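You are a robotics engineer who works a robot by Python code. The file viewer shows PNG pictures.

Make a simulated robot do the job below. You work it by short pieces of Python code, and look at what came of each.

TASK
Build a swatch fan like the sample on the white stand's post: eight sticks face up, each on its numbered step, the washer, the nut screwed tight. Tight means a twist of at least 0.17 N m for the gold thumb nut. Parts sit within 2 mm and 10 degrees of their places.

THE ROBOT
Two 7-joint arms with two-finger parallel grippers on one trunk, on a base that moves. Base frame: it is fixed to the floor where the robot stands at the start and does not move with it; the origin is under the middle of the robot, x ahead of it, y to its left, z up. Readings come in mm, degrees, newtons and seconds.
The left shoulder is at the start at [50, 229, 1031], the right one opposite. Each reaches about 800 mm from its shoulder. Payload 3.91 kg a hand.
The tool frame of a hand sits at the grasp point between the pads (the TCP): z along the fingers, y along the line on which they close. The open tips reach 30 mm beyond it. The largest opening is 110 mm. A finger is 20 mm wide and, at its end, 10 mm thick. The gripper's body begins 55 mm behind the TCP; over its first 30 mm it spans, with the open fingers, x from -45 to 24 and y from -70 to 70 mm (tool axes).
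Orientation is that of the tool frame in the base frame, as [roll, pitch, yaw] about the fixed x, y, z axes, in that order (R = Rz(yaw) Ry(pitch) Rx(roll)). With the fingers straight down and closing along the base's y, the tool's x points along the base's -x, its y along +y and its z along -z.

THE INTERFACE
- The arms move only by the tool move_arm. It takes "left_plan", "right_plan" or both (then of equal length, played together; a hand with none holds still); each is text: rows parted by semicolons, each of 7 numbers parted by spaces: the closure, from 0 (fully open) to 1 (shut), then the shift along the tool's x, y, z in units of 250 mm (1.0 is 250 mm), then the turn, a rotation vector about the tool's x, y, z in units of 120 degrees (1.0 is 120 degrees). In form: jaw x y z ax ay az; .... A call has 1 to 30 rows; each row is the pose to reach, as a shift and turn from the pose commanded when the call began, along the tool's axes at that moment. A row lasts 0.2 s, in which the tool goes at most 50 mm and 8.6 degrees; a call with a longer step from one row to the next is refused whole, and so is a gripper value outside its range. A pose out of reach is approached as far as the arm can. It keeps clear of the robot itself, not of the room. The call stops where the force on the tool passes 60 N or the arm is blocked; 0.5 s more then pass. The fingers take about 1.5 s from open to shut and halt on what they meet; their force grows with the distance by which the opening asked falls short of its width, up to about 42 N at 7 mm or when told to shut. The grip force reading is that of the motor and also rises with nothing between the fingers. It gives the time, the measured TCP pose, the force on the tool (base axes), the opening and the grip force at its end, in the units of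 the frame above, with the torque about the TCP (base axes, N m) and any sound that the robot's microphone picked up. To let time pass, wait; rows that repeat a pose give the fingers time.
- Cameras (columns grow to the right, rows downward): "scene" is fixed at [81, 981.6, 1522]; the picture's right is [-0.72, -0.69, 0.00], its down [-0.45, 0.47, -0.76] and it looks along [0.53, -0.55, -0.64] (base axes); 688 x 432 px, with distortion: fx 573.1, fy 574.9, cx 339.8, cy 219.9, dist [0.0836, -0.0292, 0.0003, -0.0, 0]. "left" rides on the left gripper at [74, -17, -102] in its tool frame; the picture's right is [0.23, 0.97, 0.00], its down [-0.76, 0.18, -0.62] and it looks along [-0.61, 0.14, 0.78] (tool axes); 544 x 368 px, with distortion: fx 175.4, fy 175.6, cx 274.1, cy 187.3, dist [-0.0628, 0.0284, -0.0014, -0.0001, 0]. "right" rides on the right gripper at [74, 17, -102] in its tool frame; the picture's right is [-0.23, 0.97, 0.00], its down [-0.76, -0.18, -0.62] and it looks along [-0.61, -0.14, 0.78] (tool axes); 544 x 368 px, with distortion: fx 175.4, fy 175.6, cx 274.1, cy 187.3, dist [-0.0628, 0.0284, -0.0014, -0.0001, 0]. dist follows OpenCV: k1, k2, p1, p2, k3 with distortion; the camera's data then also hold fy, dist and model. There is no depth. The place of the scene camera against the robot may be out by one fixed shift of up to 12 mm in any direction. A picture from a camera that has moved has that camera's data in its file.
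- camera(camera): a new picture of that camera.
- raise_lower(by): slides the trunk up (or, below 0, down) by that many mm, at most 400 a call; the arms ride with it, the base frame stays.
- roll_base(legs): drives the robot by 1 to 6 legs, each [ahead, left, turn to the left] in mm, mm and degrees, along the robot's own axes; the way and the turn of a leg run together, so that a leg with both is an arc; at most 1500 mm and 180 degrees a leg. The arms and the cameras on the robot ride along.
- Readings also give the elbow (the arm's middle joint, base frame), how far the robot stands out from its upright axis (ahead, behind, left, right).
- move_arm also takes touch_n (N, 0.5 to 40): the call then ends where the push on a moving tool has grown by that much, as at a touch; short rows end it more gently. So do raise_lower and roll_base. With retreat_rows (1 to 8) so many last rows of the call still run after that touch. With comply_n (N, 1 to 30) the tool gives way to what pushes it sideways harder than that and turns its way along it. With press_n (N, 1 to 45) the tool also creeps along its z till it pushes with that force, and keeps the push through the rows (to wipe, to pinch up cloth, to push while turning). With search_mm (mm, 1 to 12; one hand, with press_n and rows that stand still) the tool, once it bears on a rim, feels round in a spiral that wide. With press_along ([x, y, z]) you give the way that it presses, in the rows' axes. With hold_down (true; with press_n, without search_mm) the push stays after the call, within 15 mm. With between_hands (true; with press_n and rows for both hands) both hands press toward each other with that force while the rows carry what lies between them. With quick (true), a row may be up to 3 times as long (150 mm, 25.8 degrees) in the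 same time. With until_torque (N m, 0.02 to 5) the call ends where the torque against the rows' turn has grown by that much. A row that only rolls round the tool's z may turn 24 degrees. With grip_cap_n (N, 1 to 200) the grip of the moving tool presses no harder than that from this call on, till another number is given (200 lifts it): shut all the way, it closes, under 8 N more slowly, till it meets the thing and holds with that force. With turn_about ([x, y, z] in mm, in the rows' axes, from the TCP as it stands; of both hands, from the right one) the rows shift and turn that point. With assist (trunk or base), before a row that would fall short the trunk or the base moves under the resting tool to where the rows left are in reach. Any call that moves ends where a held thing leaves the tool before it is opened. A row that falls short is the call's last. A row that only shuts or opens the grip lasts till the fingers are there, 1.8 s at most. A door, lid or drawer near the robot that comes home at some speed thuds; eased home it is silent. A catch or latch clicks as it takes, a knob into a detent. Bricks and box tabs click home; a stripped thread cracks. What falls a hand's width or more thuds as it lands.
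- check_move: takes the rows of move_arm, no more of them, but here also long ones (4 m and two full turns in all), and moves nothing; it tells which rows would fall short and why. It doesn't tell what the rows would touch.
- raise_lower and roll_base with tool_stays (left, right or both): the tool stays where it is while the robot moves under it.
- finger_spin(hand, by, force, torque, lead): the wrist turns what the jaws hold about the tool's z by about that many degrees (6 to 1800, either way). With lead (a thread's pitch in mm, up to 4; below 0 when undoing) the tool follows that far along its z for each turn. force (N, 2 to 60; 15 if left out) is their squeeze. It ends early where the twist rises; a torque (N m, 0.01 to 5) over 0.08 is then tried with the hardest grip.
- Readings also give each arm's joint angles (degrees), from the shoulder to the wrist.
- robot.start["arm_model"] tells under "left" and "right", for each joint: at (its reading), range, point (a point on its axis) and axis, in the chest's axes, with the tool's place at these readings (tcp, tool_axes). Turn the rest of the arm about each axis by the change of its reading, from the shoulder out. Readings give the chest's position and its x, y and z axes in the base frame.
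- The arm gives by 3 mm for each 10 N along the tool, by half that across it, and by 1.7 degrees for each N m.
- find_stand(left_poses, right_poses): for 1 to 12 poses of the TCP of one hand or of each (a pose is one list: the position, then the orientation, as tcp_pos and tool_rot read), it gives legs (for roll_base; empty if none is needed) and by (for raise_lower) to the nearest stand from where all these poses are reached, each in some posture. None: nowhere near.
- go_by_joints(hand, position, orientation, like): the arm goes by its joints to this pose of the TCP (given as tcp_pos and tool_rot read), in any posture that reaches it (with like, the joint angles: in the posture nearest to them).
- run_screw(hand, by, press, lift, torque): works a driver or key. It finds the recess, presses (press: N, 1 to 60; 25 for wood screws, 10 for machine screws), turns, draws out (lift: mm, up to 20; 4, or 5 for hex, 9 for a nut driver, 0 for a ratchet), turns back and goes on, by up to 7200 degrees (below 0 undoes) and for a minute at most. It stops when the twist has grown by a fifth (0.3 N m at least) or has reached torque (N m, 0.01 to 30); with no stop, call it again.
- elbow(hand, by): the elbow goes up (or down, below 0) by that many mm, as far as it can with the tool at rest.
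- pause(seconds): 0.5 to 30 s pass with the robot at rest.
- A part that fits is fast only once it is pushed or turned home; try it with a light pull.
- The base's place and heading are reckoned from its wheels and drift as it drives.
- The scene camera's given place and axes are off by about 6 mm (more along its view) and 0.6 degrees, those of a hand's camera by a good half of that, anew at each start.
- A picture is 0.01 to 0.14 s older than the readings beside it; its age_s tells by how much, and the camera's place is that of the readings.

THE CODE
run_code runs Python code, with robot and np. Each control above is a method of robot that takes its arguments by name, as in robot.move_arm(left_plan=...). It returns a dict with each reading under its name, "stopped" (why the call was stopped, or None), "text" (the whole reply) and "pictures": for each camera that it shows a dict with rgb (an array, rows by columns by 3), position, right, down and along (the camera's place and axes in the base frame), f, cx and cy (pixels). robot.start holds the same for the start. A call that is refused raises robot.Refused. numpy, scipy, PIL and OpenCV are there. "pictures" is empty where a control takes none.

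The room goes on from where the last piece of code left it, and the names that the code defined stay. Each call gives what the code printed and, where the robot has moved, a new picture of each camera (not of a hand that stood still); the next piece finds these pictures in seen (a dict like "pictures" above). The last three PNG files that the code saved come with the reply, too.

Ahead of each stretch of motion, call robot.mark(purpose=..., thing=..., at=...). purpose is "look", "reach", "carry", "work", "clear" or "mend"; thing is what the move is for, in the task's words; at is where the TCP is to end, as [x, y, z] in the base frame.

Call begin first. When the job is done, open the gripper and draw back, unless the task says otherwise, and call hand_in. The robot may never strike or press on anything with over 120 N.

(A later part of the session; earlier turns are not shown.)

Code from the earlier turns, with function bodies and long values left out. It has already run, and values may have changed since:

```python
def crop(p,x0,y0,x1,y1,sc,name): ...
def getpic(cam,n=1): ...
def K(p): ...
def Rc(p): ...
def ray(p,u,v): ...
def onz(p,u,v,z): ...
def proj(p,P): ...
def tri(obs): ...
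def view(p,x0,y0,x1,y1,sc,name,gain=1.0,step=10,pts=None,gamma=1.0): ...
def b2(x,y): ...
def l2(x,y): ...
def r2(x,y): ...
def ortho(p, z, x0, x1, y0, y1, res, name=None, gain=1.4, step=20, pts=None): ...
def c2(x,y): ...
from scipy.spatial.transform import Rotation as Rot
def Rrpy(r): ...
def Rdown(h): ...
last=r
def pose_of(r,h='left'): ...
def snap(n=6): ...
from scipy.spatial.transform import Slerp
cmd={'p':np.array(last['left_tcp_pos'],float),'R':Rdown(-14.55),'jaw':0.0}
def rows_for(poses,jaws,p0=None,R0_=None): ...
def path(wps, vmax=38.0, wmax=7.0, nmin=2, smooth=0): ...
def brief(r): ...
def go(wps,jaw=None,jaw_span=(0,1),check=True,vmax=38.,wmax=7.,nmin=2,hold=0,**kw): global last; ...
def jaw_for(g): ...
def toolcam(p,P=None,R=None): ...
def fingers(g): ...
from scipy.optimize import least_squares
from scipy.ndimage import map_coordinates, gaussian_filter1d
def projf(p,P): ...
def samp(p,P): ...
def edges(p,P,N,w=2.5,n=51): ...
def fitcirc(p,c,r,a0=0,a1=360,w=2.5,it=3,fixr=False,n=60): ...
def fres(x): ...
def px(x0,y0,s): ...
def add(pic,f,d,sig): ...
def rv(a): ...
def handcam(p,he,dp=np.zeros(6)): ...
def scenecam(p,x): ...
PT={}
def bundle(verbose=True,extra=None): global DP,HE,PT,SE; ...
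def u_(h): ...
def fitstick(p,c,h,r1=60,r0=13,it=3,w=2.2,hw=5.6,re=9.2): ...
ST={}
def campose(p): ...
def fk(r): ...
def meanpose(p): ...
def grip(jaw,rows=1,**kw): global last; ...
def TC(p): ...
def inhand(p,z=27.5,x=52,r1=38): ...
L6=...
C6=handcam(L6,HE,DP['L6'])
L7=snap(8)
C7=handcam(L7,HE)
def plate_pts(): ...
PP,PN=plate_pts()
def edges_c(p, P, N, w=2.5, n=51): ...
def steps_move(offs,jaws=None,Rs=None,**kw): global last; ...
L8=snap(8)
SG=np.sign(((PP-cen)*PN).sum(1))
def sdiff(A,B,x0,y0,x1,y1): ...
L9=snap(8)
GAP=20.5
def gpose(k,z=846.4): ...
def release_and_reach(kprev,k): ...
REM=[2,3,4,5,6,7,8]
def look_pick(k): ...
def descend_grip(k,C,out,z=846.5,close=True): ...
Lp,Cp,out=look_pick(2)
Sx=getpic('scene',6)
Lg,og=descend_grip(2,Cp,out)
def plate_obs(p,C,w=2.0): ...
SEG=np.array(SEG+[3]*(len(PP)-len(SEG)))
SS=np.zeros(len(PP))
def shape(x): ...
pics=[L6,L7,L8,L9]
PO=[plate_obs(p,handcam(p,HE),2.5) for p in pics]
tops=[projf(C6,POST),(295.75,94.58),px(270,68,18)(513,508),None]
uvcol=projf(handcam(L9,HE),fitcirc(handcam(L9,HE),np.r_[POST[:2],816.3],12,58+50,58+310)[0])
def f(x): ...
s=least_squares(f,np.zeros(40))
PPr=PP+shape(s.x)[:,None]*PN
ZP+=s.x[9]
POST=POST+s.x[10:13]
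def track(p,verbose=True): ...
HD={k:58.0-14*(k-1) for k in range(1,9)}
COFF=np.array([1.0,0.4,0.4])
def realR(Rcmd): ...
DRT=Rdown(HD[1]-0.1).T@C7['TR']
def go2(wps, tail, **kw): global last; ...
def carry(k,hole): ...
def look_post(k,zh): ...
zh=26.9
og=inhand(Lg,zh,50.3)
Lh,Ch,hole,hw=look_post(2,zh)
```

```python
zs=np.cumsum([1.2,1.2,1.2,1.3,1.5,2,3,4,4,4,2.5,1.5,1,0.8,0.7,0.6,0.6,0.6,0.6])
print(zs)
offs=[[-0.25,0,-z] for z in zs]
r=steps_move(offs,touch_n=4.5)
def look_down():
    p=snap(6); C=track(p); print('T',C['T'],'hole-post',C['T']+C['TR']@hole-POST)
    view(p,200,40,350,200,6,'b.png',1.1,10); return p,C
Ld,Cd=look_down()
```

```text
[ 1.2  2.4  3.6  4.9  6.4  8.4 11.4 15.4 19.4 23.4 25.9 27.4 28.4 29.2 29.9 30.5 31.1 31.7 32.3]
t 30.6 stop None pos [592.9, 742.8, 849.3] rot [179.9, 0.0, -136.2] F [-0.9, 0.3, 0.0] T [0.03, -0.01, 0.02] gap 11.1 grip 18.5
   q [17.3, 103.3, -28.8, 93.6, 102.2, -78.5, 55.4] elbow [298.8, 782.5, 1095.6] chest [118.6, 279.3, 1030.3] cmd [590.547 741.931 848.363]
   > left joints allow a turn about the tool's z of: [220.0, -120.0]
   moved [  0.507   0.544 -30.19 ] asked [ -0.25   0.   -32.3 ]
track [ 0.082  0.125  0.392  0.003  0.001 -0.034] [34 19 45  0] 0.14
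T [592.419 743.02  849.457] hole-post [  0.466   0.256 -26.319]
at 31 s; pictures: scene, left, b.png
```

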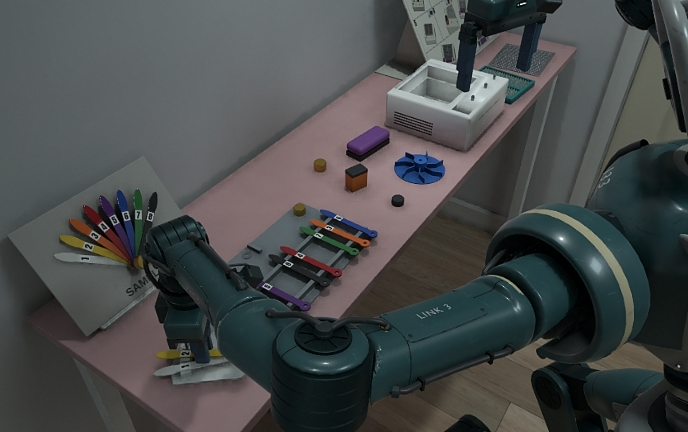

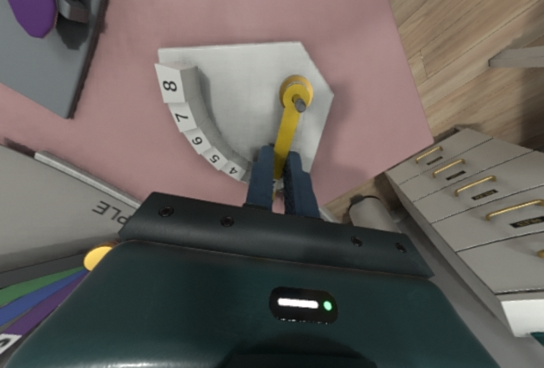

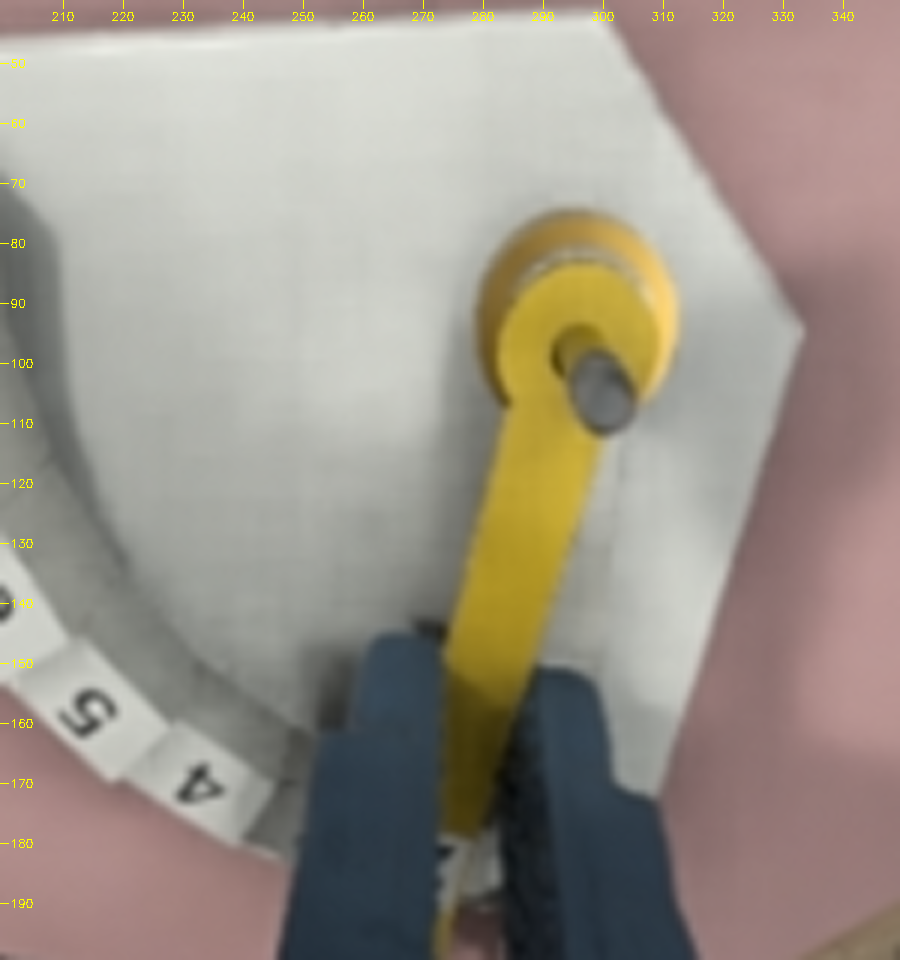

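```python
r=robot.pause(seconds=0.5); last=r; brief(r)
def release_and_reach(kprev,k):
    robot.mark(purpose='clear',thing='stick %d'%kprev,at=(cmd['p']+[0,0,20]).tolist())
    grip(jaw_for(16.5))
    G,h=gpose(k)
    robot.mark(purpose='reach',thing='stick %d'%k,at=G.tolist())
    p0=cmd['p'].copy(); Hh=G+[-2.0,-0.2,0]; Hh[2]=861
    R0_=cmd['R']; R1_=Rdown(h-0.15); sl=Slerp([0,1],Rot.from_matrix([R0_,R1_]))
    a=p0+0.12*(Hh-p0); a[2]=max(888,p0[2]+28); b=p0+0.85*(Hh-p0); b[2]=886
    return go2([(p0+[0,0,18],R0_),(a,sl(0.08).as_matrix()),(b,sl(0.95).as_matrix()),(Hh,R1_)],[[0,0,-4],[0,0,-6],[0,0,-6]],jaw=jaw_for(GAP),jaw_span=(0.25,0.26))
if r['left_mean force'][2]<0.6:
    r=release_and_reach(2,3)
    REM=[3,4,5,6,7,8]
    Lp,Cp,out=look_pick(3)
    Sx=getpic('scene',6); view(Sx,140,280,290,395,8,'c.png',1.5,10)
```

```text
t 31.1 stop None pos [592.9, 742.7, 849.3] rot [179.9, 0.0, -136.2] F [-0.1, -0.7, -0.2] T [0.04, 0.03, 0.01] gap 11.1 grip 17.6
   q [17.4, 103.4, -28.9, 93.6, 102.2, -78.5, 55.4] elbow [298.8, 782.5, 1095.6] chest [118.7, 279.4, 1030.3] cmd [590.547 741.931 848.363]
   > left_mean force: [-0.51, 0.27, 0.0]
   > right_mean force: [0.01, -0.3, 0.2]
t 31.7 stop None pos [593.0, 742.8, 849.4] rot [-179.9, 0.0, -136.2] F [-0.9, -1.2, 0.4] T [-0.02, 0.03, -0.02] gap 16.2 grip 0.1
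   q [17.4, 103.4, -28.9, 93.6, 102.2, -78.5, 55.4] elbow [298.8, 782.5, 1095.6] chest [118.7, 279.4, 1030.3] cmd [590.547 741.931 848.363]
   > left_mean force: [-0.21, 0.25, 0.38]
   > right_mean force: [0.31, 0.49, 0.21]
   > left joints allow a turn about the tool's z of: [220.0, -120.0]
every row is in reach
t 34.8 stop None pos [630.8, 407.8, 853.8] rot [-179.9, 0.0, -169.2] F [0.4, 0.3, -0.4] T [0.0, 0.01, 0.01] gap 19.9 grip 0.0
   q [-50.4, 139.8, 37.2, 102.5, 116.5, -62.4, 67.1] elbow [465.3, 620.9, 1175.5] chest [119.8, 279.8, 1030.9] cmd [629.195 407.822 855.   ]
   > left joints allow a turn about the tool's z of: [240.0, -110.0]
T [630.652 408.011 853.949]
3 [579.455 397.405 819.047] [-0.632 -1.025  0.   ] [10.12   9.044  6.043  0.114] 10.63
4 [565.256 486.1   819.041] [-0.597 -0.373  0.   ] [9.659 9.145 6.05  0.233] 10.47
5 [552.143 574.075 819.037] [ 0.158 -0.812  0.   ] [11.789 10.737  6.213  0.321] 11.37
6 [585.857 368.166 819.044] [-0.683 -1.281  0.   ] [8.047 8.93  5.919 0.088] 7.82
7 [578.701 427.46  819.046] [-0.27 -1.    0.  ] [8.809 9.102 6.087 0.129] 9.29
8 [565.33  515.34  819.045] [-0.025 -1.025  0.   ] [10.492 10.218  6.096  0.251] 9.73
at 35 s; pictures: scene, left, a.png, c.png
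```

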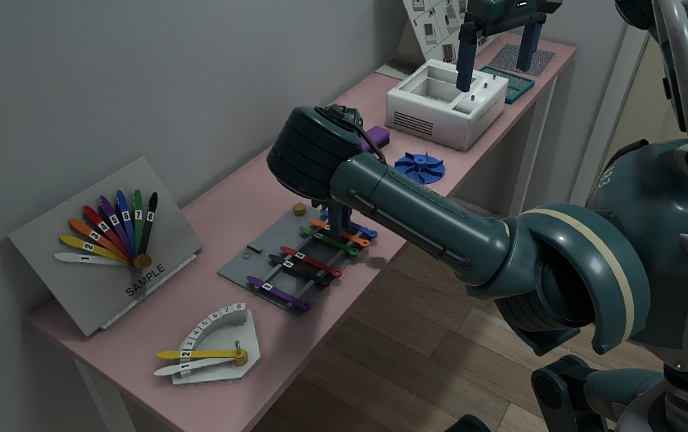

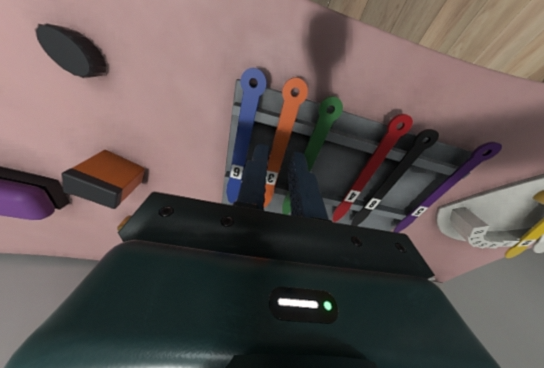

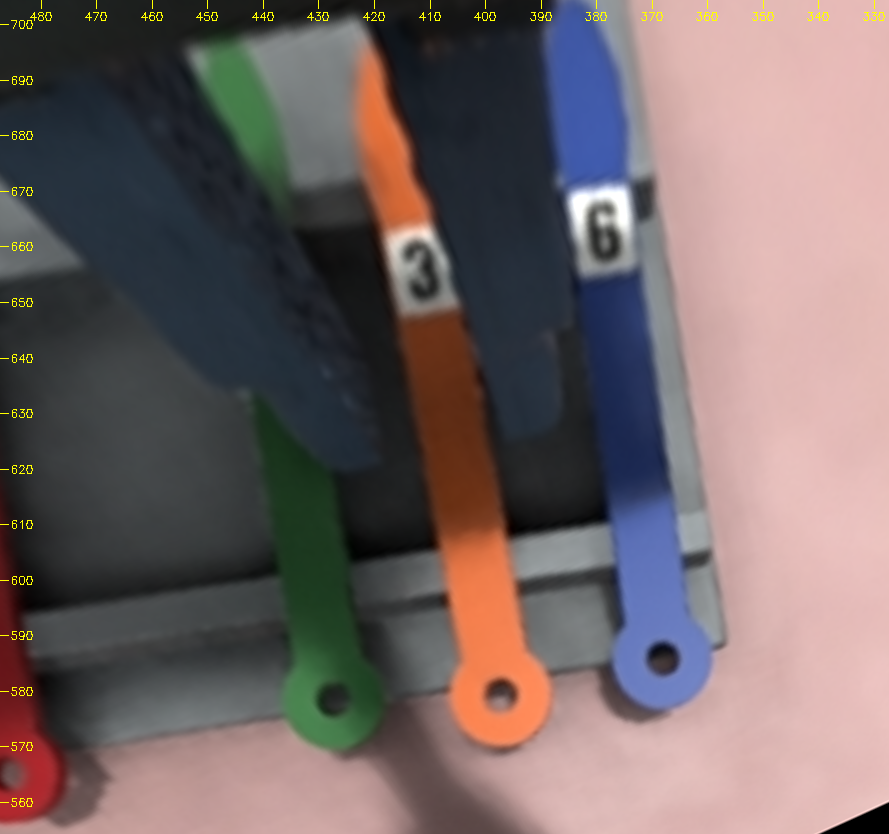

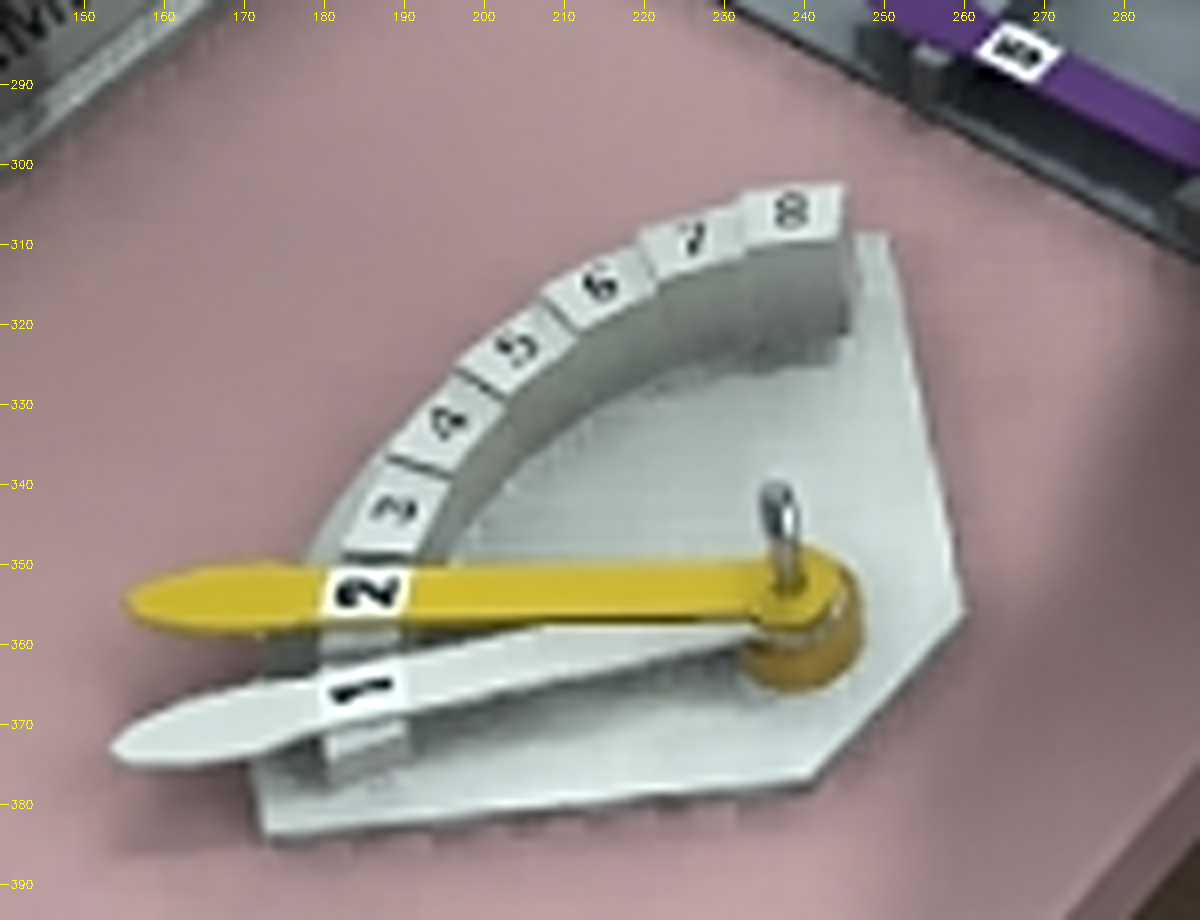

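```python
def descend_grip(k,C,out,zc=845.8):
    c,h=out[k][:2]; G=c+52*u_(h); d=G-C['T']; d[2]=zc-cmd['p'][2]
    d-=0.5*(d@u_(h))*u_(h); print('delta',d)
    assert np.hypot(*d[:2])<5 and -14<d[2]<-4
    go([(cmd['p']+d,cmd['R'])],check=False,vmax=6,hold=1)
    p=snap(4); C2=handcam(p,HE); zh=C2['T'][2]-819.1; o=inhand(p,zh); print('T',C2['T'],o[0],np.array(o[1:]))
    assert abs(C2['T'][2]-846.2)<1.2 and abs(o[0][1])<2
    grip(1.0,grip_cap_n=20); p=snap(6); o=inhand(p,zh,o[0][0]); print(o[0],np.array(o[1:]),fitcirc(TC(p),o[0],3.1,w=1.0))
    view(p,235,65,345,215,5,'b.png',1.3,10,None,0.8)
    assert 10.3<last['left_finger_gap']<12.3
    return p,o,zh
Lg,og,zh=descend_grip(3,Cp,out)
r=carry(3,og[0])
Lh,Ch,hole,hw=look_post(3,zh); print(Ch['T']+Ch['TR']@og[0]-POST)
```

```text
delta [ 0.124 -1.446 -9.2  ]
t 35.7 stop None pos [630.0, 405.4, 845.3] rot [-180.0, 0.1, -169.3] F [0.1, -1.0, 0.2] T [0.03, -0.02, -0.02] gap 19.9 grip 0.0
   q [-51.5, 140.3, 36.9, 102.6, 115.8, -61.2, 67.7] elbow [467.7, 621.2, 1172.6] chest [119.7, 279.8, 1030.9] cmd [629.319 406.376 845.8  ]
   > left joints allow a turn about the tool's z of: [240.0, -110.0]
T [630.137 405.873 845.102] [51.13   0.616 26.002] [180.641   9.055   5.994   0.066]
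t 36.9 stop None pos [630.0, 405.5, 845.1] rot [-180.0, 0.1, -169.3] F [0.5, 0.6, -0.3] T [-0.04, 0.03, 0.02] gap 11.3 grip 19.6
   q [-51.5, 140.3, 36.9, 102.6, 115.8, -61.1, 67.7] elbow [467.7, 621.2, 1172.6] chest [119.7, 279.8, 1030.9] cmd [629.319 406.376 845.8  ]
   > left_mean force: [-0.08, 0.29, 0.04]
   > right_mean force: [0.26, -0.05, -0.1]
   > left joints allow a turn about the tool's z of: [240.0, -110.0]
[51.153  0.158 26.002] [180.212   9.093   6.      0.073] (array([51.217,  0.098, 26.002]), np.float64(3.061341615875759), np.float64(0.09353420455482422))
every row is in reach
t 40.4 stop None pos [600.2, 733.4, 880.0] rot [179.9, 0.0, -150.5] F [0.0, 0.6, -0.4] T [0.0, 0.01, 0.01] gap 11.3 grip 19.5
   q [-8.2, 81.4, 24.1, 92.8, 81.9, -106.1, 43.3] elbow [313.1, 782.1, 991.3] chest [119.1, 278.9, 1030.3] cmd [598.865 732.561 879.77 ]
   > left joints allow a turn about the tool's z of: [210.0, -130.0]
track [ 0.217  0.262  0.121  0.002 -0.001  0.007] [45 19 45  1] 0.15
inhand [51.208 -0.168 26.002] [178.997   9.177   6.352   0.131] hole (array([51.993, -0.542, 26.002]), np.float64(2.229161417092839), np.float64(0.19461337485441113)) 
 T [600.319 733.523 880.583] hole-post [0.277 0.479 5.687]
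[0.165 0.789 5.688]
at 40 s; pictures: scene, left, b.png, a.png
```

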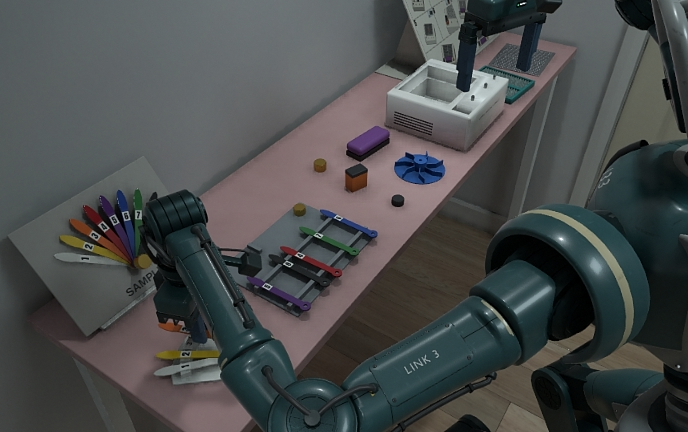

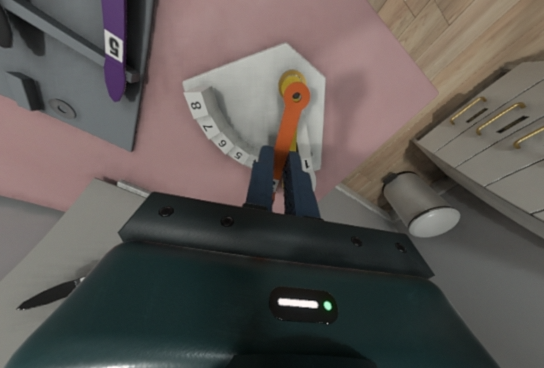

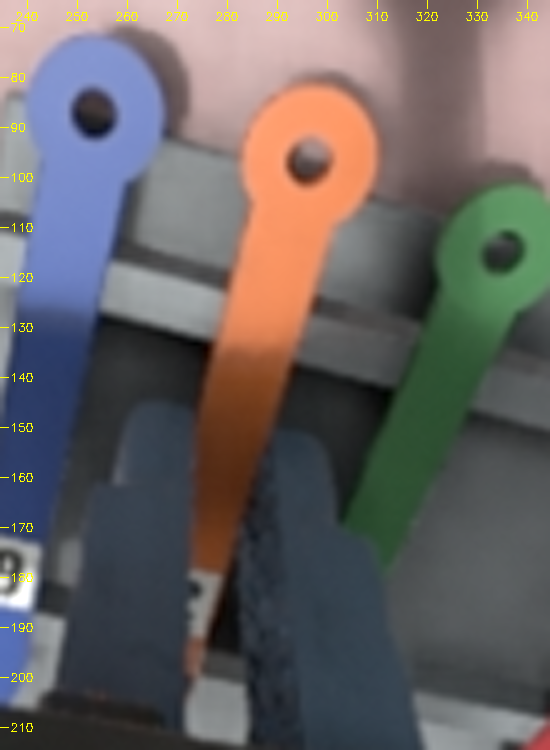

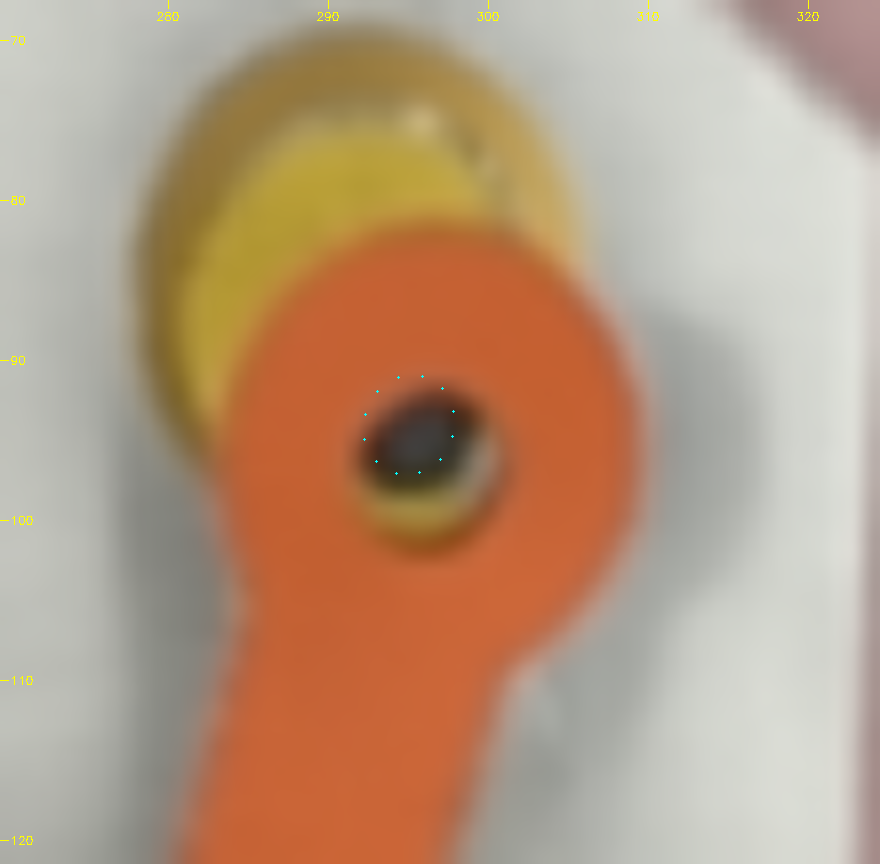

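```python
def insert(k,C,dxy,zt=None):
    zt=849.5+2.85*(k-2)+0.3 if zt is None else zt
    zc=zt-0.5*(1.0+np.clip(C['T'][2]-cmd['p'][2],-0.5,1.5)); D=cmd['p'][2]-zc
    head=[1.3,2.6,3.9,5.2,6.6,8.4]; tail=[D-2.2,D-0.8,D]
    head=[z for z in head if z<D-3]
    n=int(np.ceil((tail[0]-head[-1])/4)); mid=list(np.linspace(head[-1],tail[0],n+1)[1:-1])
    return steps_move([[dxy[0],dxy[1],-z] for z in head+mid+tail+[D]],touch_n=5)
r=insert(3,Ch,(-0.25,-0.7)); hole=og[0]
Ld,Cd=look_down()
```

```text
t 43.4 stop None pos [599.6, 732.0, 852.1] rot [180.0, 0.0, -150.1] F [1.4, 2.8, 0.3] T [0.04, 0.0, -0.04] gap 11.3 grip 19.0
   q [-9.6, 78.6, 23.1, 93.6, 79.1, -103.7, 43.4] elbow [312.5, 781.2, 975.1] chest [119.2, 279.1, 1030.3] cmd [598.615 731.861 851.743]
   > left joints allow a turn about the tool's z of: [210.0, -130.0]
   moved [ -0.199  -0.973 -27.935] asked [ -0.25   -0.7   -28.027]
track [0.227 0.12  0.26  0.002 0.001 0.005] [45 19 45  1] 0.12
T [600.106 732.777 852.519] hole-post [  0.143  -0.263 -22.409]
at 43 s; pictures: scene, left, b.png
```

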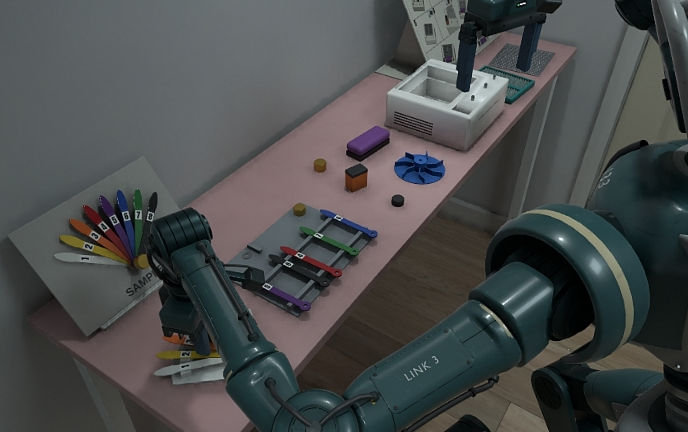

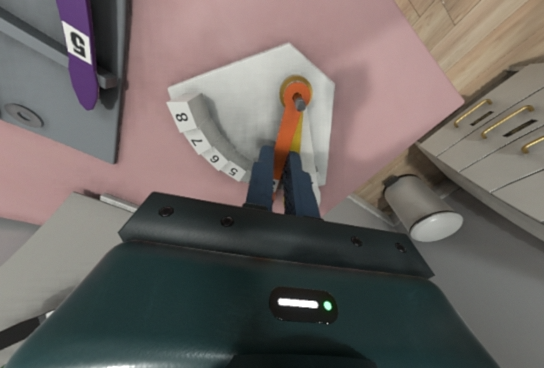

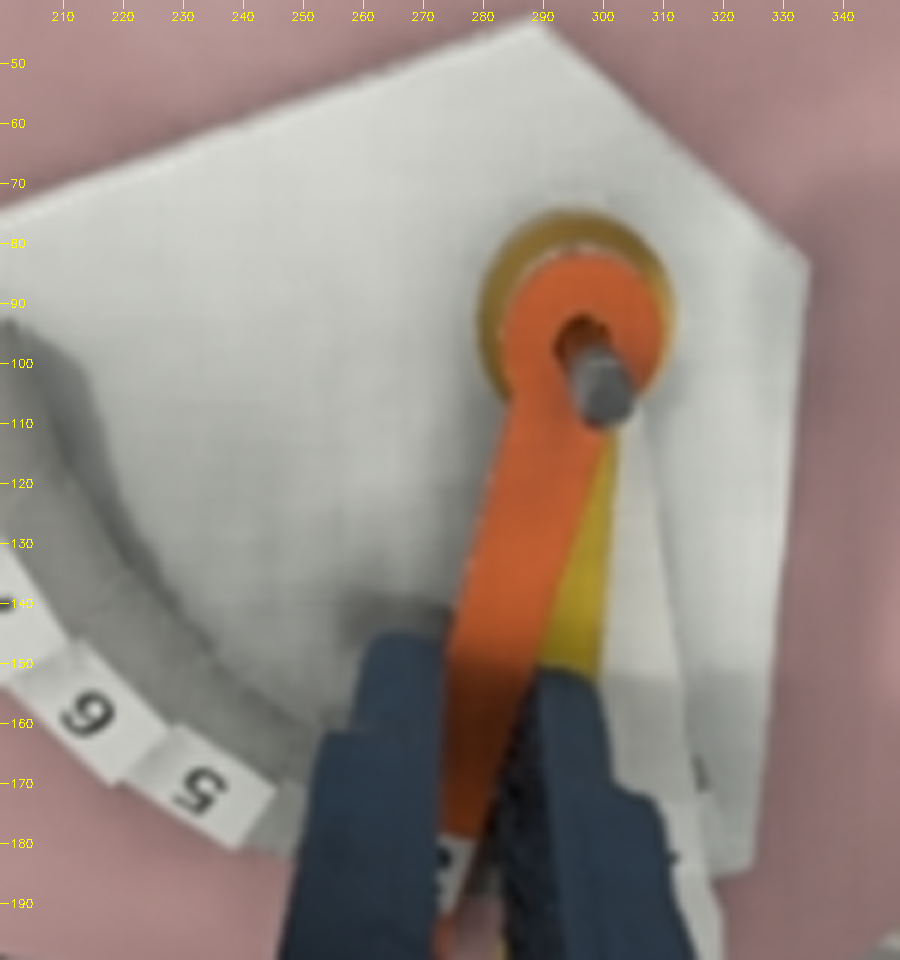

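```python
Ld3,Cd3=Ld,Cd; Lh3,Ch3=Lh,Ch
r=release_and_reach(3,4)
REM=[4,5,6,7,8]
Lp,Cp,out=look_pick(4)
Sx=getpic('scene',6); view(Sx,140,280,290,395,8,'c.png',1.5,10)
view(Lp,370,120,544,260,6,'b.png',1.2,10)
```

```text
t 44.0 stop None pos [599.6, 731.8, 851.9] rot [180.0, 0.0, -150.1] F [-0.1, 0.1, 0.0] T [-0.03, 0.0, -0.01] gap 16.1 grip 0.0
   q [-9.6, 78.6, 23.1, 93.6, 79.1, -103.7, 43.4] elbow [312.5, 781.2, 975.1] chest [119.1, 278.9, 1030.3] cmd [598.615 731.861 851.743]
   > left_mean force: [0.64, 1.09, 0.19]
   > right_mean force: [0.2, -0.17, -0.13]
   > left joints allow a turn about the tool's z of: [210.0, -130.0]
every row is in reach
t 46.5 stop None pos [616.0, 495.7, 855.1] rot [179.9, 0.1, -169.7] F [0.2, -0.6, -0.2] T [0.0, 0.0, -0.03] gap 19.9 grip 0.1
   q [-41.0, 125.5, 28.4, 108.2, 110.9, -65.9, 59.3] elbow [417.1, 692.7, 1162.1] chest [119.1, 278.9, 1030.8] cmd [614.987 495.722 855.   ]
   > left joints allow a turn about the tool's z of: [230.0, -120.0]
T [615.171 495.789 855.13 ]
4 [563.8   486.303 819.041] [-2.053 -0.17   0.   ] [9.405 9.532 6.009 0.279] 10.47
5 [550.469 574.688 819.037] [-1.515 -0.199  0.   ] [10.276  9.117  6.011  0.171] 11.37
6 [585.724 368.493 819.044] [-0.817 -0.954  0.   ] [8.354 8.92  5.829 0.091] 7.82
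7 [578.273 427.705 819.046] [-0.698 -0.755  0.   ] [9.4   8.95  6.155 0.098] 9.29
8 [564.395 515.79  819.045] [-0.959 -0.575  0.   ] [9.518 9.261 6.203 0.109] 9.73
at 47 s; pictures: scene, left, a.png, c.png, b.png
```

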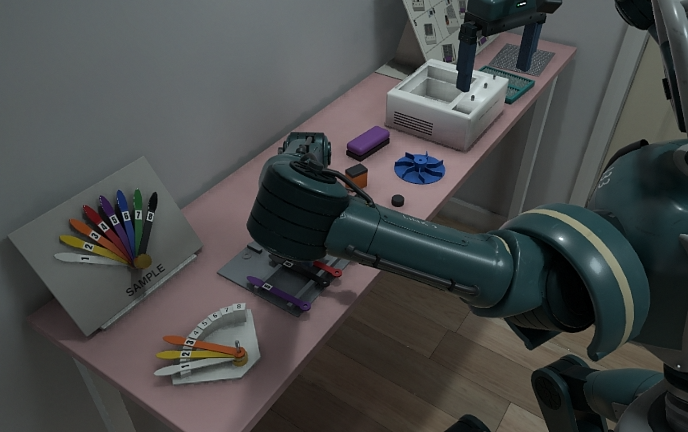

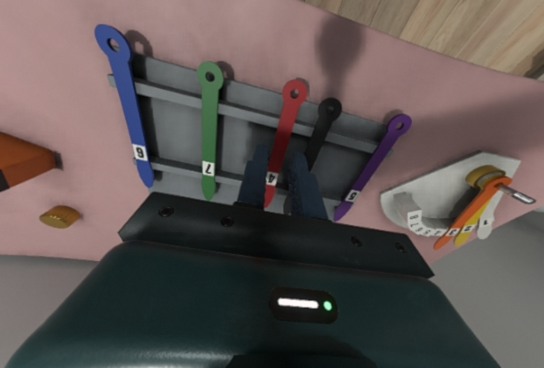

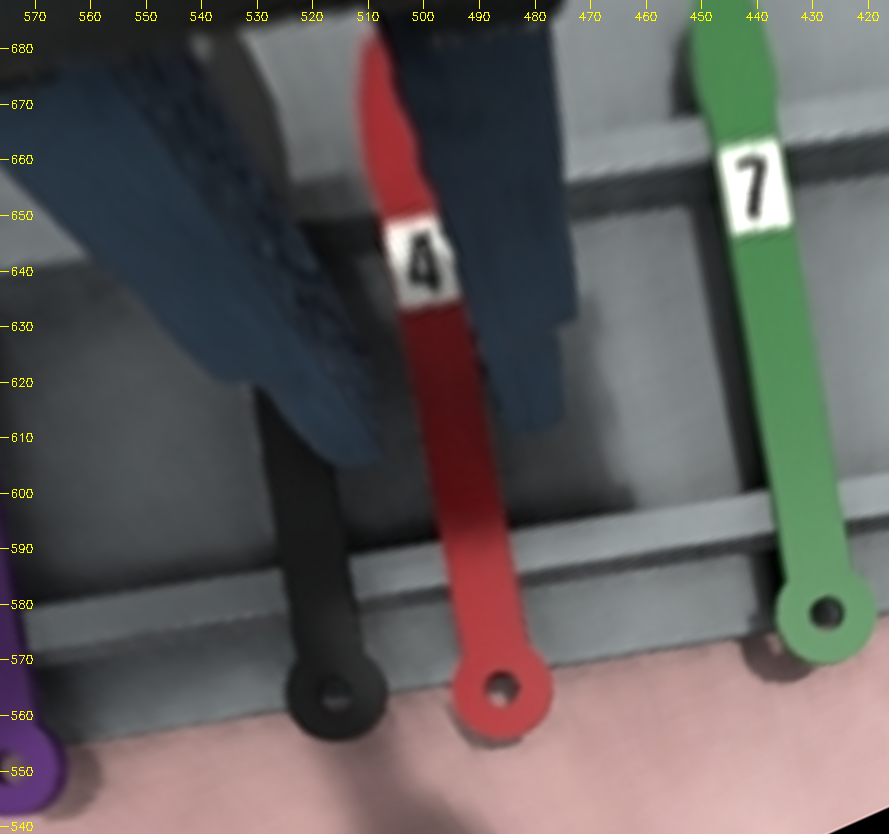

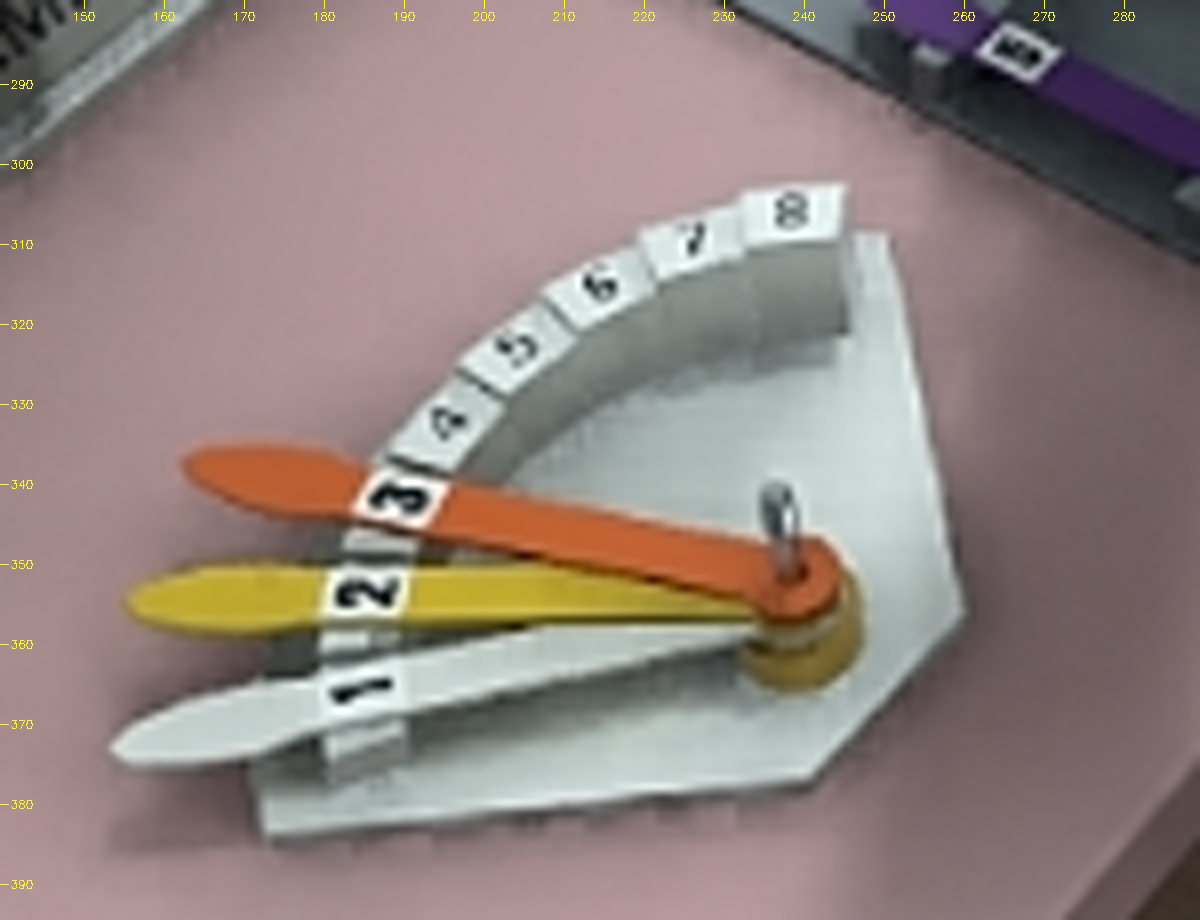

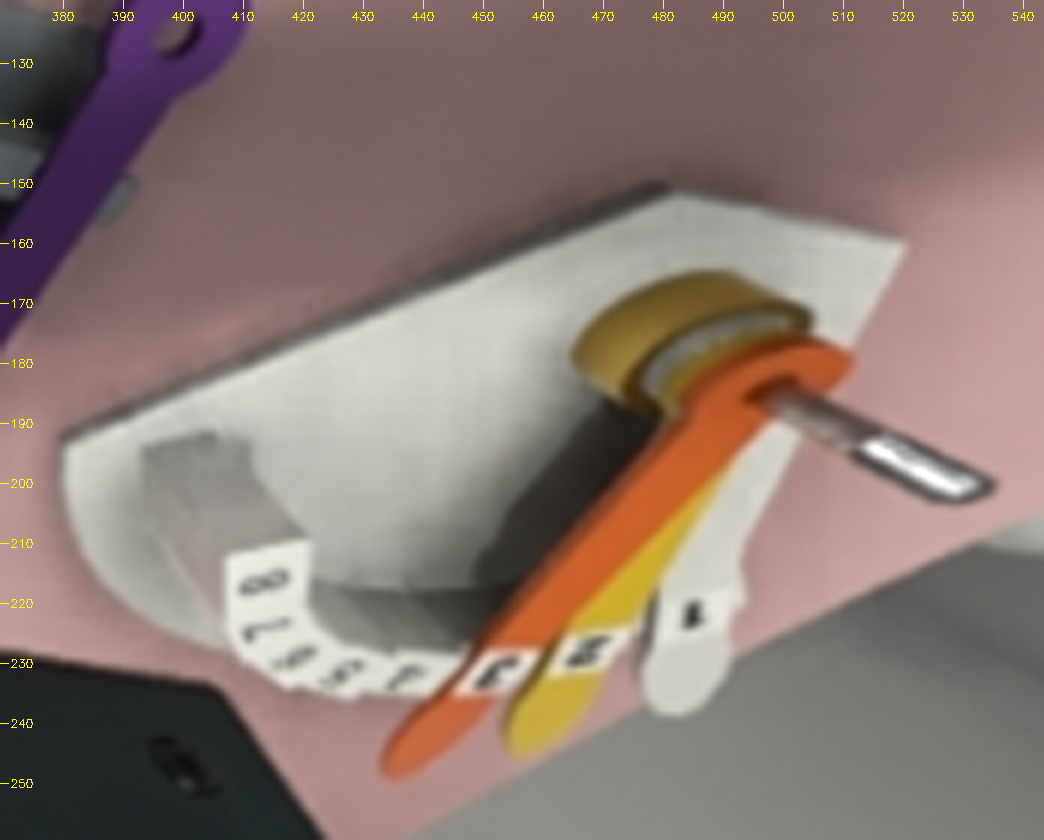

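```python
edges0=edges
def edges1(p,P,N,w=2.5,n=51):
    t=np.linspace(-w,w,n); Q=P[:,None,:]+t[None,:,None]*N[:,None,:]
    c=samp(p,Q); g=np.linalg.norm(gaussian_filter1d(c,1.5,axis=1,order=1,mode='nearest'),axis=-1)
    pk=np.zeros_like(g,bool); pk[:,3:-3]=((g[:,1:-1]>=g[:,:-2])&(g[:,1:-1]>=g[:,2:]))[:,2:-2]; pk&=g>0.45*g[:,3:-3].max(1,keepdims=True)
    i=np.where(pk.any(1),pk.argmax(1),g[:,3:-3].argmax(1)+3); k=np.arange(len(P))
    a,b,cc=g[k,i-1],g[k,i],g[k,i+1]; den=a-2*b+cc; off=np.clip(np.where(abs(den)>1e-9,0.5*(a-cc)/np.where(abs(den)>1e-9,den,1),0),-1,1)
    tt=t[i]+off*(t[1]-t[0]); return P+tt[:,None]*N,b/(t[1]-t[0])
def fitstick(p,c,h,r1=60,r0=13,it=4,w=2.4,hw=6.0,re=9.08):
    c=np.array(c,float)
    for i in range(it):
        ww=w if i<2 else 1.3
        a=np.radians(h+np.linspace(50,310,60)); N=np.stack([np.cos(a),np.sin(a),0*a],-1)
        E,g=edges1(p,c+re*N,N,ww); wt=np.clip(g/max(np.median(g),1e-6),0,1)
        rs=np.arange(r0,r1,1.0); n=u_(h+90)
        EL,gl=edges1(p,c+rs[:,None]*u_(h)+hw*n,np.tile(n,(len(rs),1)),ww)
        ER,gr=edges1(p,c+rs[:,None]*u_(h)-hw*n,np.tile(-n,(len(rs),1)),ww)
        def f(x):
            cc=np.array([x[0],x[1],c[2]]); n=u_(x[2]+90)
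            return np.r_[wt*(np.linalg.norm(E-cc,axis=1)-x[3]),(EL-cc)@n-x[4],-(ER-cc)@n-x[4],[x[3]-9.08]*15,[x[4]-6.02]*10]
        s=least_squares(f,[c[0],c[1],h,re,hw],loss='cauchy' if i>=2 else 'soft_l1',f_scale=0.2)
        c[:2]=s.x[:2];h,re,hw=s.x[2:]
    return c,h,re,hw,np.median(abs(s.fun))
def ringp(c,r,n=16):
    a=np.linspace(0,2*np.pi,n,endpoint=False); return np.array(c)+r*np.stack([np.cos(a),np.sin(a),0*a],-1)
def look_post(k,zh):
    p=snap(8); C=track(p); o=inhand(p,zh,og[0][0])
    hw=C['T']+C['TR']@o[0]; print('inhand',o[0],np.array(o[1:]),'\n T',C['T'],'hole-post now',hw-POST,'from rack',C['T']+C['TR']@og[0]-POST)
    view(p,270,68,325,122,16,'a.png',1.2,10,np.r_[projf(C,ringp(POST,2,12)),projf(TC(p),ringp(og[0],9.05,24))])
    return p,C,og[0],hw
Lp,Cp,out=look_pick(4)
Lg,og,zh=descend_grip(4,Cp,out)
r=carry(4,og[0])
Lh,Ch,hole,hw=look_post(4,zh)
```

```text
T [615.171 495.789 855.13 ]
4 [564.83  485.811 819.041] [-1.022 -0.662  0.   ] [10.631  9.041  5.982  0.069] 10.47
5 [550.779 575.029 819.037] [-1.205  0.142  0.   ] [9.884 9.049 5.939 0.075] 11.37
6 [585.889 368.452 819.044] [-0.652 -0.995  0.   ] [8.476 8.964 5.84  0.09 ] 7.82
7 [578.534 427.652 819.046] [-0.437 -0.808  0.   ] [9.511 9.05  6.094 0.074] 9.29
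8 [564.31  515.809 819.045] [-1.045 -0.556  0.   ] [9.461 9.173 6.138 0.117] 9.73
delta [ 0.431 -0.447 -9.2  ]
t 47.6 stop None pos [616.6, 498.7, 846.0] rot [179.9, 0.1, -169.6] F [-0.6, 0.6, 0.3] T [-0.01, -0.01, -0.01] gap 19.9 grip 0.0
   q [-42.3, 125.7, 28.2, 108.0, 110.3, -64.7, 59.5] elbow [422.2, 690.9, 1158.8] chest [119.0, 278.9, 1030.8] cmd [615.418 495.275 845.8  ]
   > left joints allow a turn about the tool's z of: [230.0, -120.0]
T [616.897 497.404 846.594] [52.572 -0.461 27.494] [180.031   9.085   6.025   0.068]
t 48.6 stop None pos [616.5, 498.8, 846.0] rot [179.8, 0.1, -169.6] F [-0.5, 0.2, -0.3] T [0.0, -0.01, -0.03] gap 11.0 grip 16.4
   q [-42.2, 125.7, 28.1, 108.0, 110.2, -64.7, 59.5] elbow [422.2, 690.9, 1158.8] chest [119.1, 278.9, 1030.8] cmd [615.418 495.275 845.8  ]
   > left_mean force: [-0.37, 0.26, -0.04]
   > right_mean force: [-0.03, -0.24, 0.07]
   > left joints allow a turn about the tool's z of: [230.0, -120.0]
[52.252 -0.083 27.494] [179.969   9.067   6.045   0.054] (array([52.041,  0.077, 27.494]), np.float64(3.1407725194275833), np.float64(0.1637281270384884))
every row is in reach
t 51.3 stop None pos [606.7, 723.3, 882.2] rot [-180.0, -0.1, -164.0] F [-0.4, 0.7, -0.7] T [-0.03, -0.03, 0.0] gap 11.0 grip 17.2
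   q [-4.3, 84.7, 16.9, 92.7, 85.3, -102.9, 31.6] elbow [321.0, 782.1, 1007.3] chest [120.3, 280.5, 1031.3] cmd [604.639 721.619 881.268]
   > left joints allow a turn about the tool's z of: [200.0, -140.0]
track [-0.516  0.435  0.254  0.003  0.004 -0.038] [45 19 45  1] 0.14
inhand [52.066 -0.039 27.494] [179.819   9.01    6.015   0.07 ] 
 T [606.363 723.155 882.023] hole-post now [0.675 1.117 5.807] from rack [0.508 1.024 5.807]
at 51 s; pictures: scene, left, b.png, a.png
```

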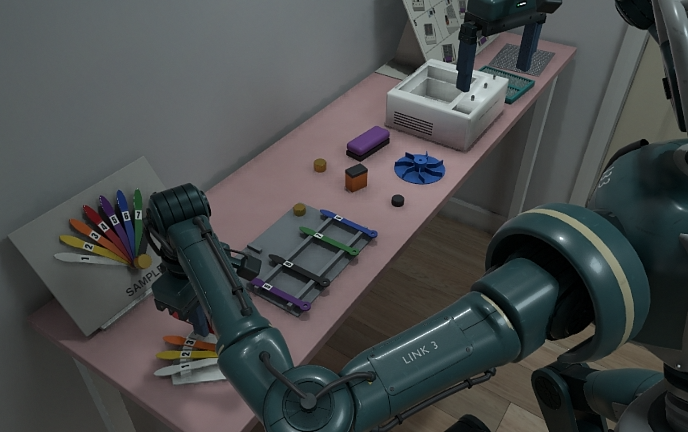

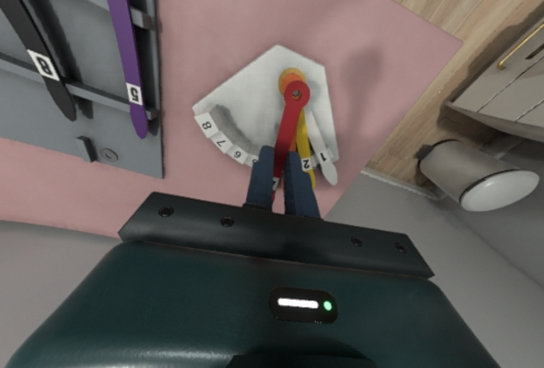

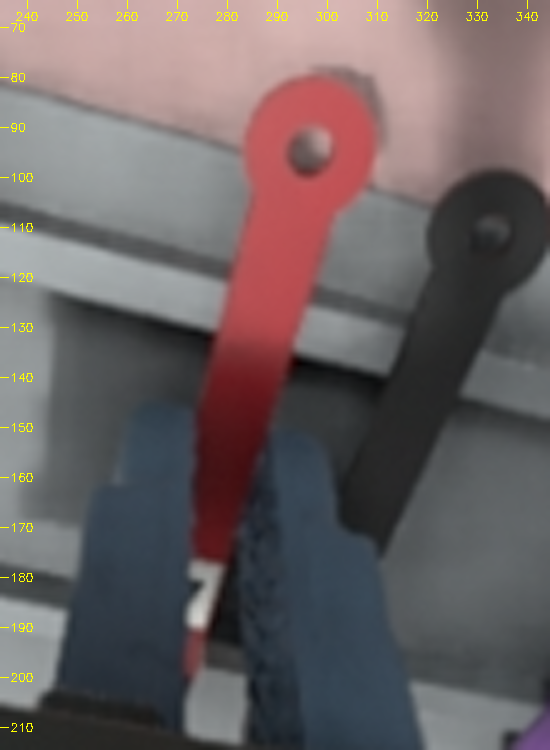

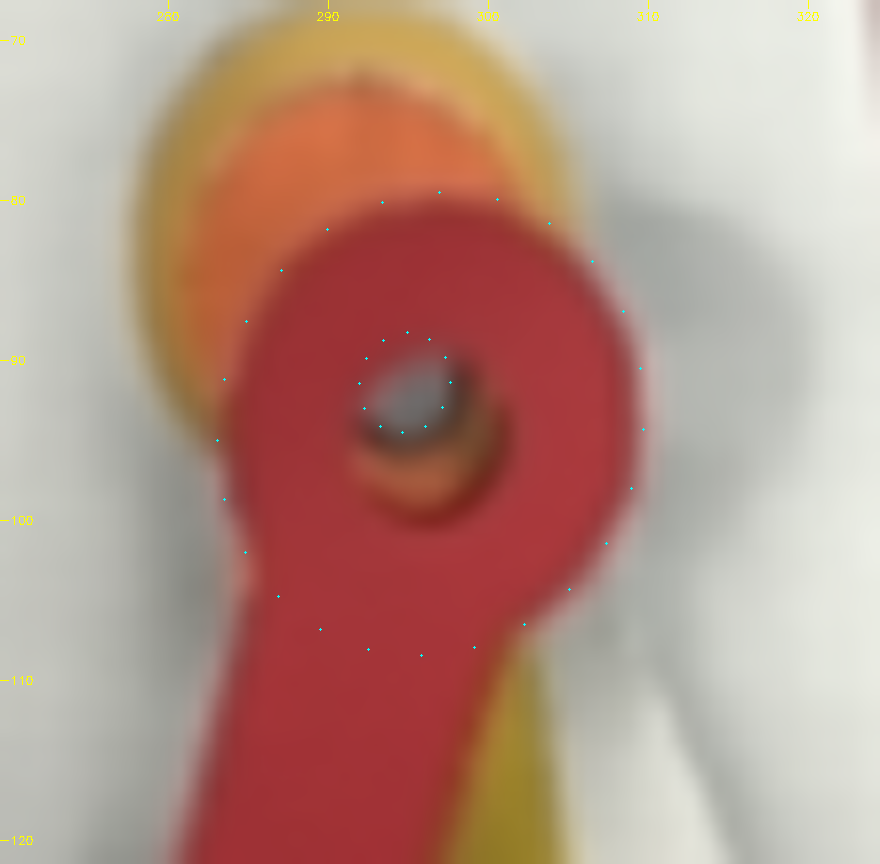

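```python
KEEP={}
def finish(k,dxy,nxt=True):
    global Ld,Cd,REM,Lp,Cp,out,Sx
    KEEP['h%d'%k]=(Lh,Ch)
    r=insert(k,Ch,dxy)
    Ld,Cd=look_down(); KEEP['d%d'%k]=(Ld,Cd)
    e=Cd['T']+Cd['TR']@hole-POST; o=inhand(Ld,zh,hole[0]); print('inhand',o[0],np.array(o[1:]))
    zt=849.8+2.85*(k-2)
    ok=(not r['stopped']) and abs(r['left_wrist_force'][2])<1.6 and -0.7<Cd['T'][2]-zt<1.5 and np.hypot(*e[:2])<1.0 and np.linalg.norm(o[0]-hole)<1.0
    print('ok',ok,Cd['T'][2]-zt)
    if ok and nxt:
        release_and_reach(k,k+1); REM=list(range(k+1,9))
        Lp,Cp,out=look_pick(k+1)
        Sx=getpic('scene',6); view(Sx,140,270,290,395,7,'c.png',1.5,10)
        view(Lp,330,110,544,260,5,'b.png',1.2,10)
finish(4,(-0.6,-0.9))
```

```text
t 54.3 stop None pos [606.1, 720.8, 856.4] rot [179.9, 0.0, -164.1] F [-0.8, 2.0, -0.8] T [0.05, 0.0, -0.09] gap 11.0 grip 17.4
   q [-5.6, 81.5, 16.5, 93.7, 82.1, -101.3, 31.5] elbow [316.4, 779.4, 988.4] chest [120.2, 280.7, 1031.3] cmd [604.039 720.719 854.623]
   > left joints allow a turn about the tool's z of: [200.0, -140.0]
   moved [ -0.614  -2.014 -26.501] asked [ -0.6    -0.9   -26.646]
track [-0.05   0.543 -0.022  0.001 -0.    -0.006] [45 19 45  1] 0.11
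T [606.105 721.475 855.806] hole-post [  0.279  -0.511 -20.54 ]
inhand [52.596  0.024 27.494] [179.719   9.073   6.03    0.051]
ok True 0.30574889539047945
t 54.9 stop None pos [606.2, 720.5, 856.4] rot [179.9, 0.0, -164.4] F [-0.4, 0.6, -1.0] T [-0.02, 0.02, 0.04] gap 16.0 grip 0.0
   q [-5.6, 81.5, 16.5, 93.7, 82.0, -101.3, 31.5] elbow [316.4, 779.4, 988.4] chest [120.3, 280.6, 1031.3] cmd [604.039 720.719 854.623]
   > left_mean force: [-0.65, 0.68, -0.06]
   > right_mean force: [0.06, 0.24, 0.64]
   > left joints allow a turn about the tool's z of: [200.0, -140.0]
every row is in reach
t 57.0 stop None pos [602.5, 585.1, 855.5] rot [179.8, 0.1, -168.5] F [-0.2, 0.2, 0.4] T [0.0, 0.01, -0.03] gap 20.2 grip 0.1
   q [-27.3, 110.1, 17.5, 108.4, 103.7, -74.3, 50.5] elbow [363.0, 750.8, 1123.5] chest [120.3, 280.6, 1031.2] cmd [600.964 584.94  855.   ]
   > left joints allow a turn about the tool's z of: [220.0, -140.0]
T [602.284 585.516 854.931]
5 [551.272 575.727 819.037] [-0.713  0.84   0.   ] [10.546  9.072  5.989  0.073] 11.37
8 [564.738 517.611 819.045] [-0.616  1.247  0.   ] [9.471 9.009 5.891 0.079] 9.73
at 57 s; pictures: scene, left, a.png, c.png, b.png
```

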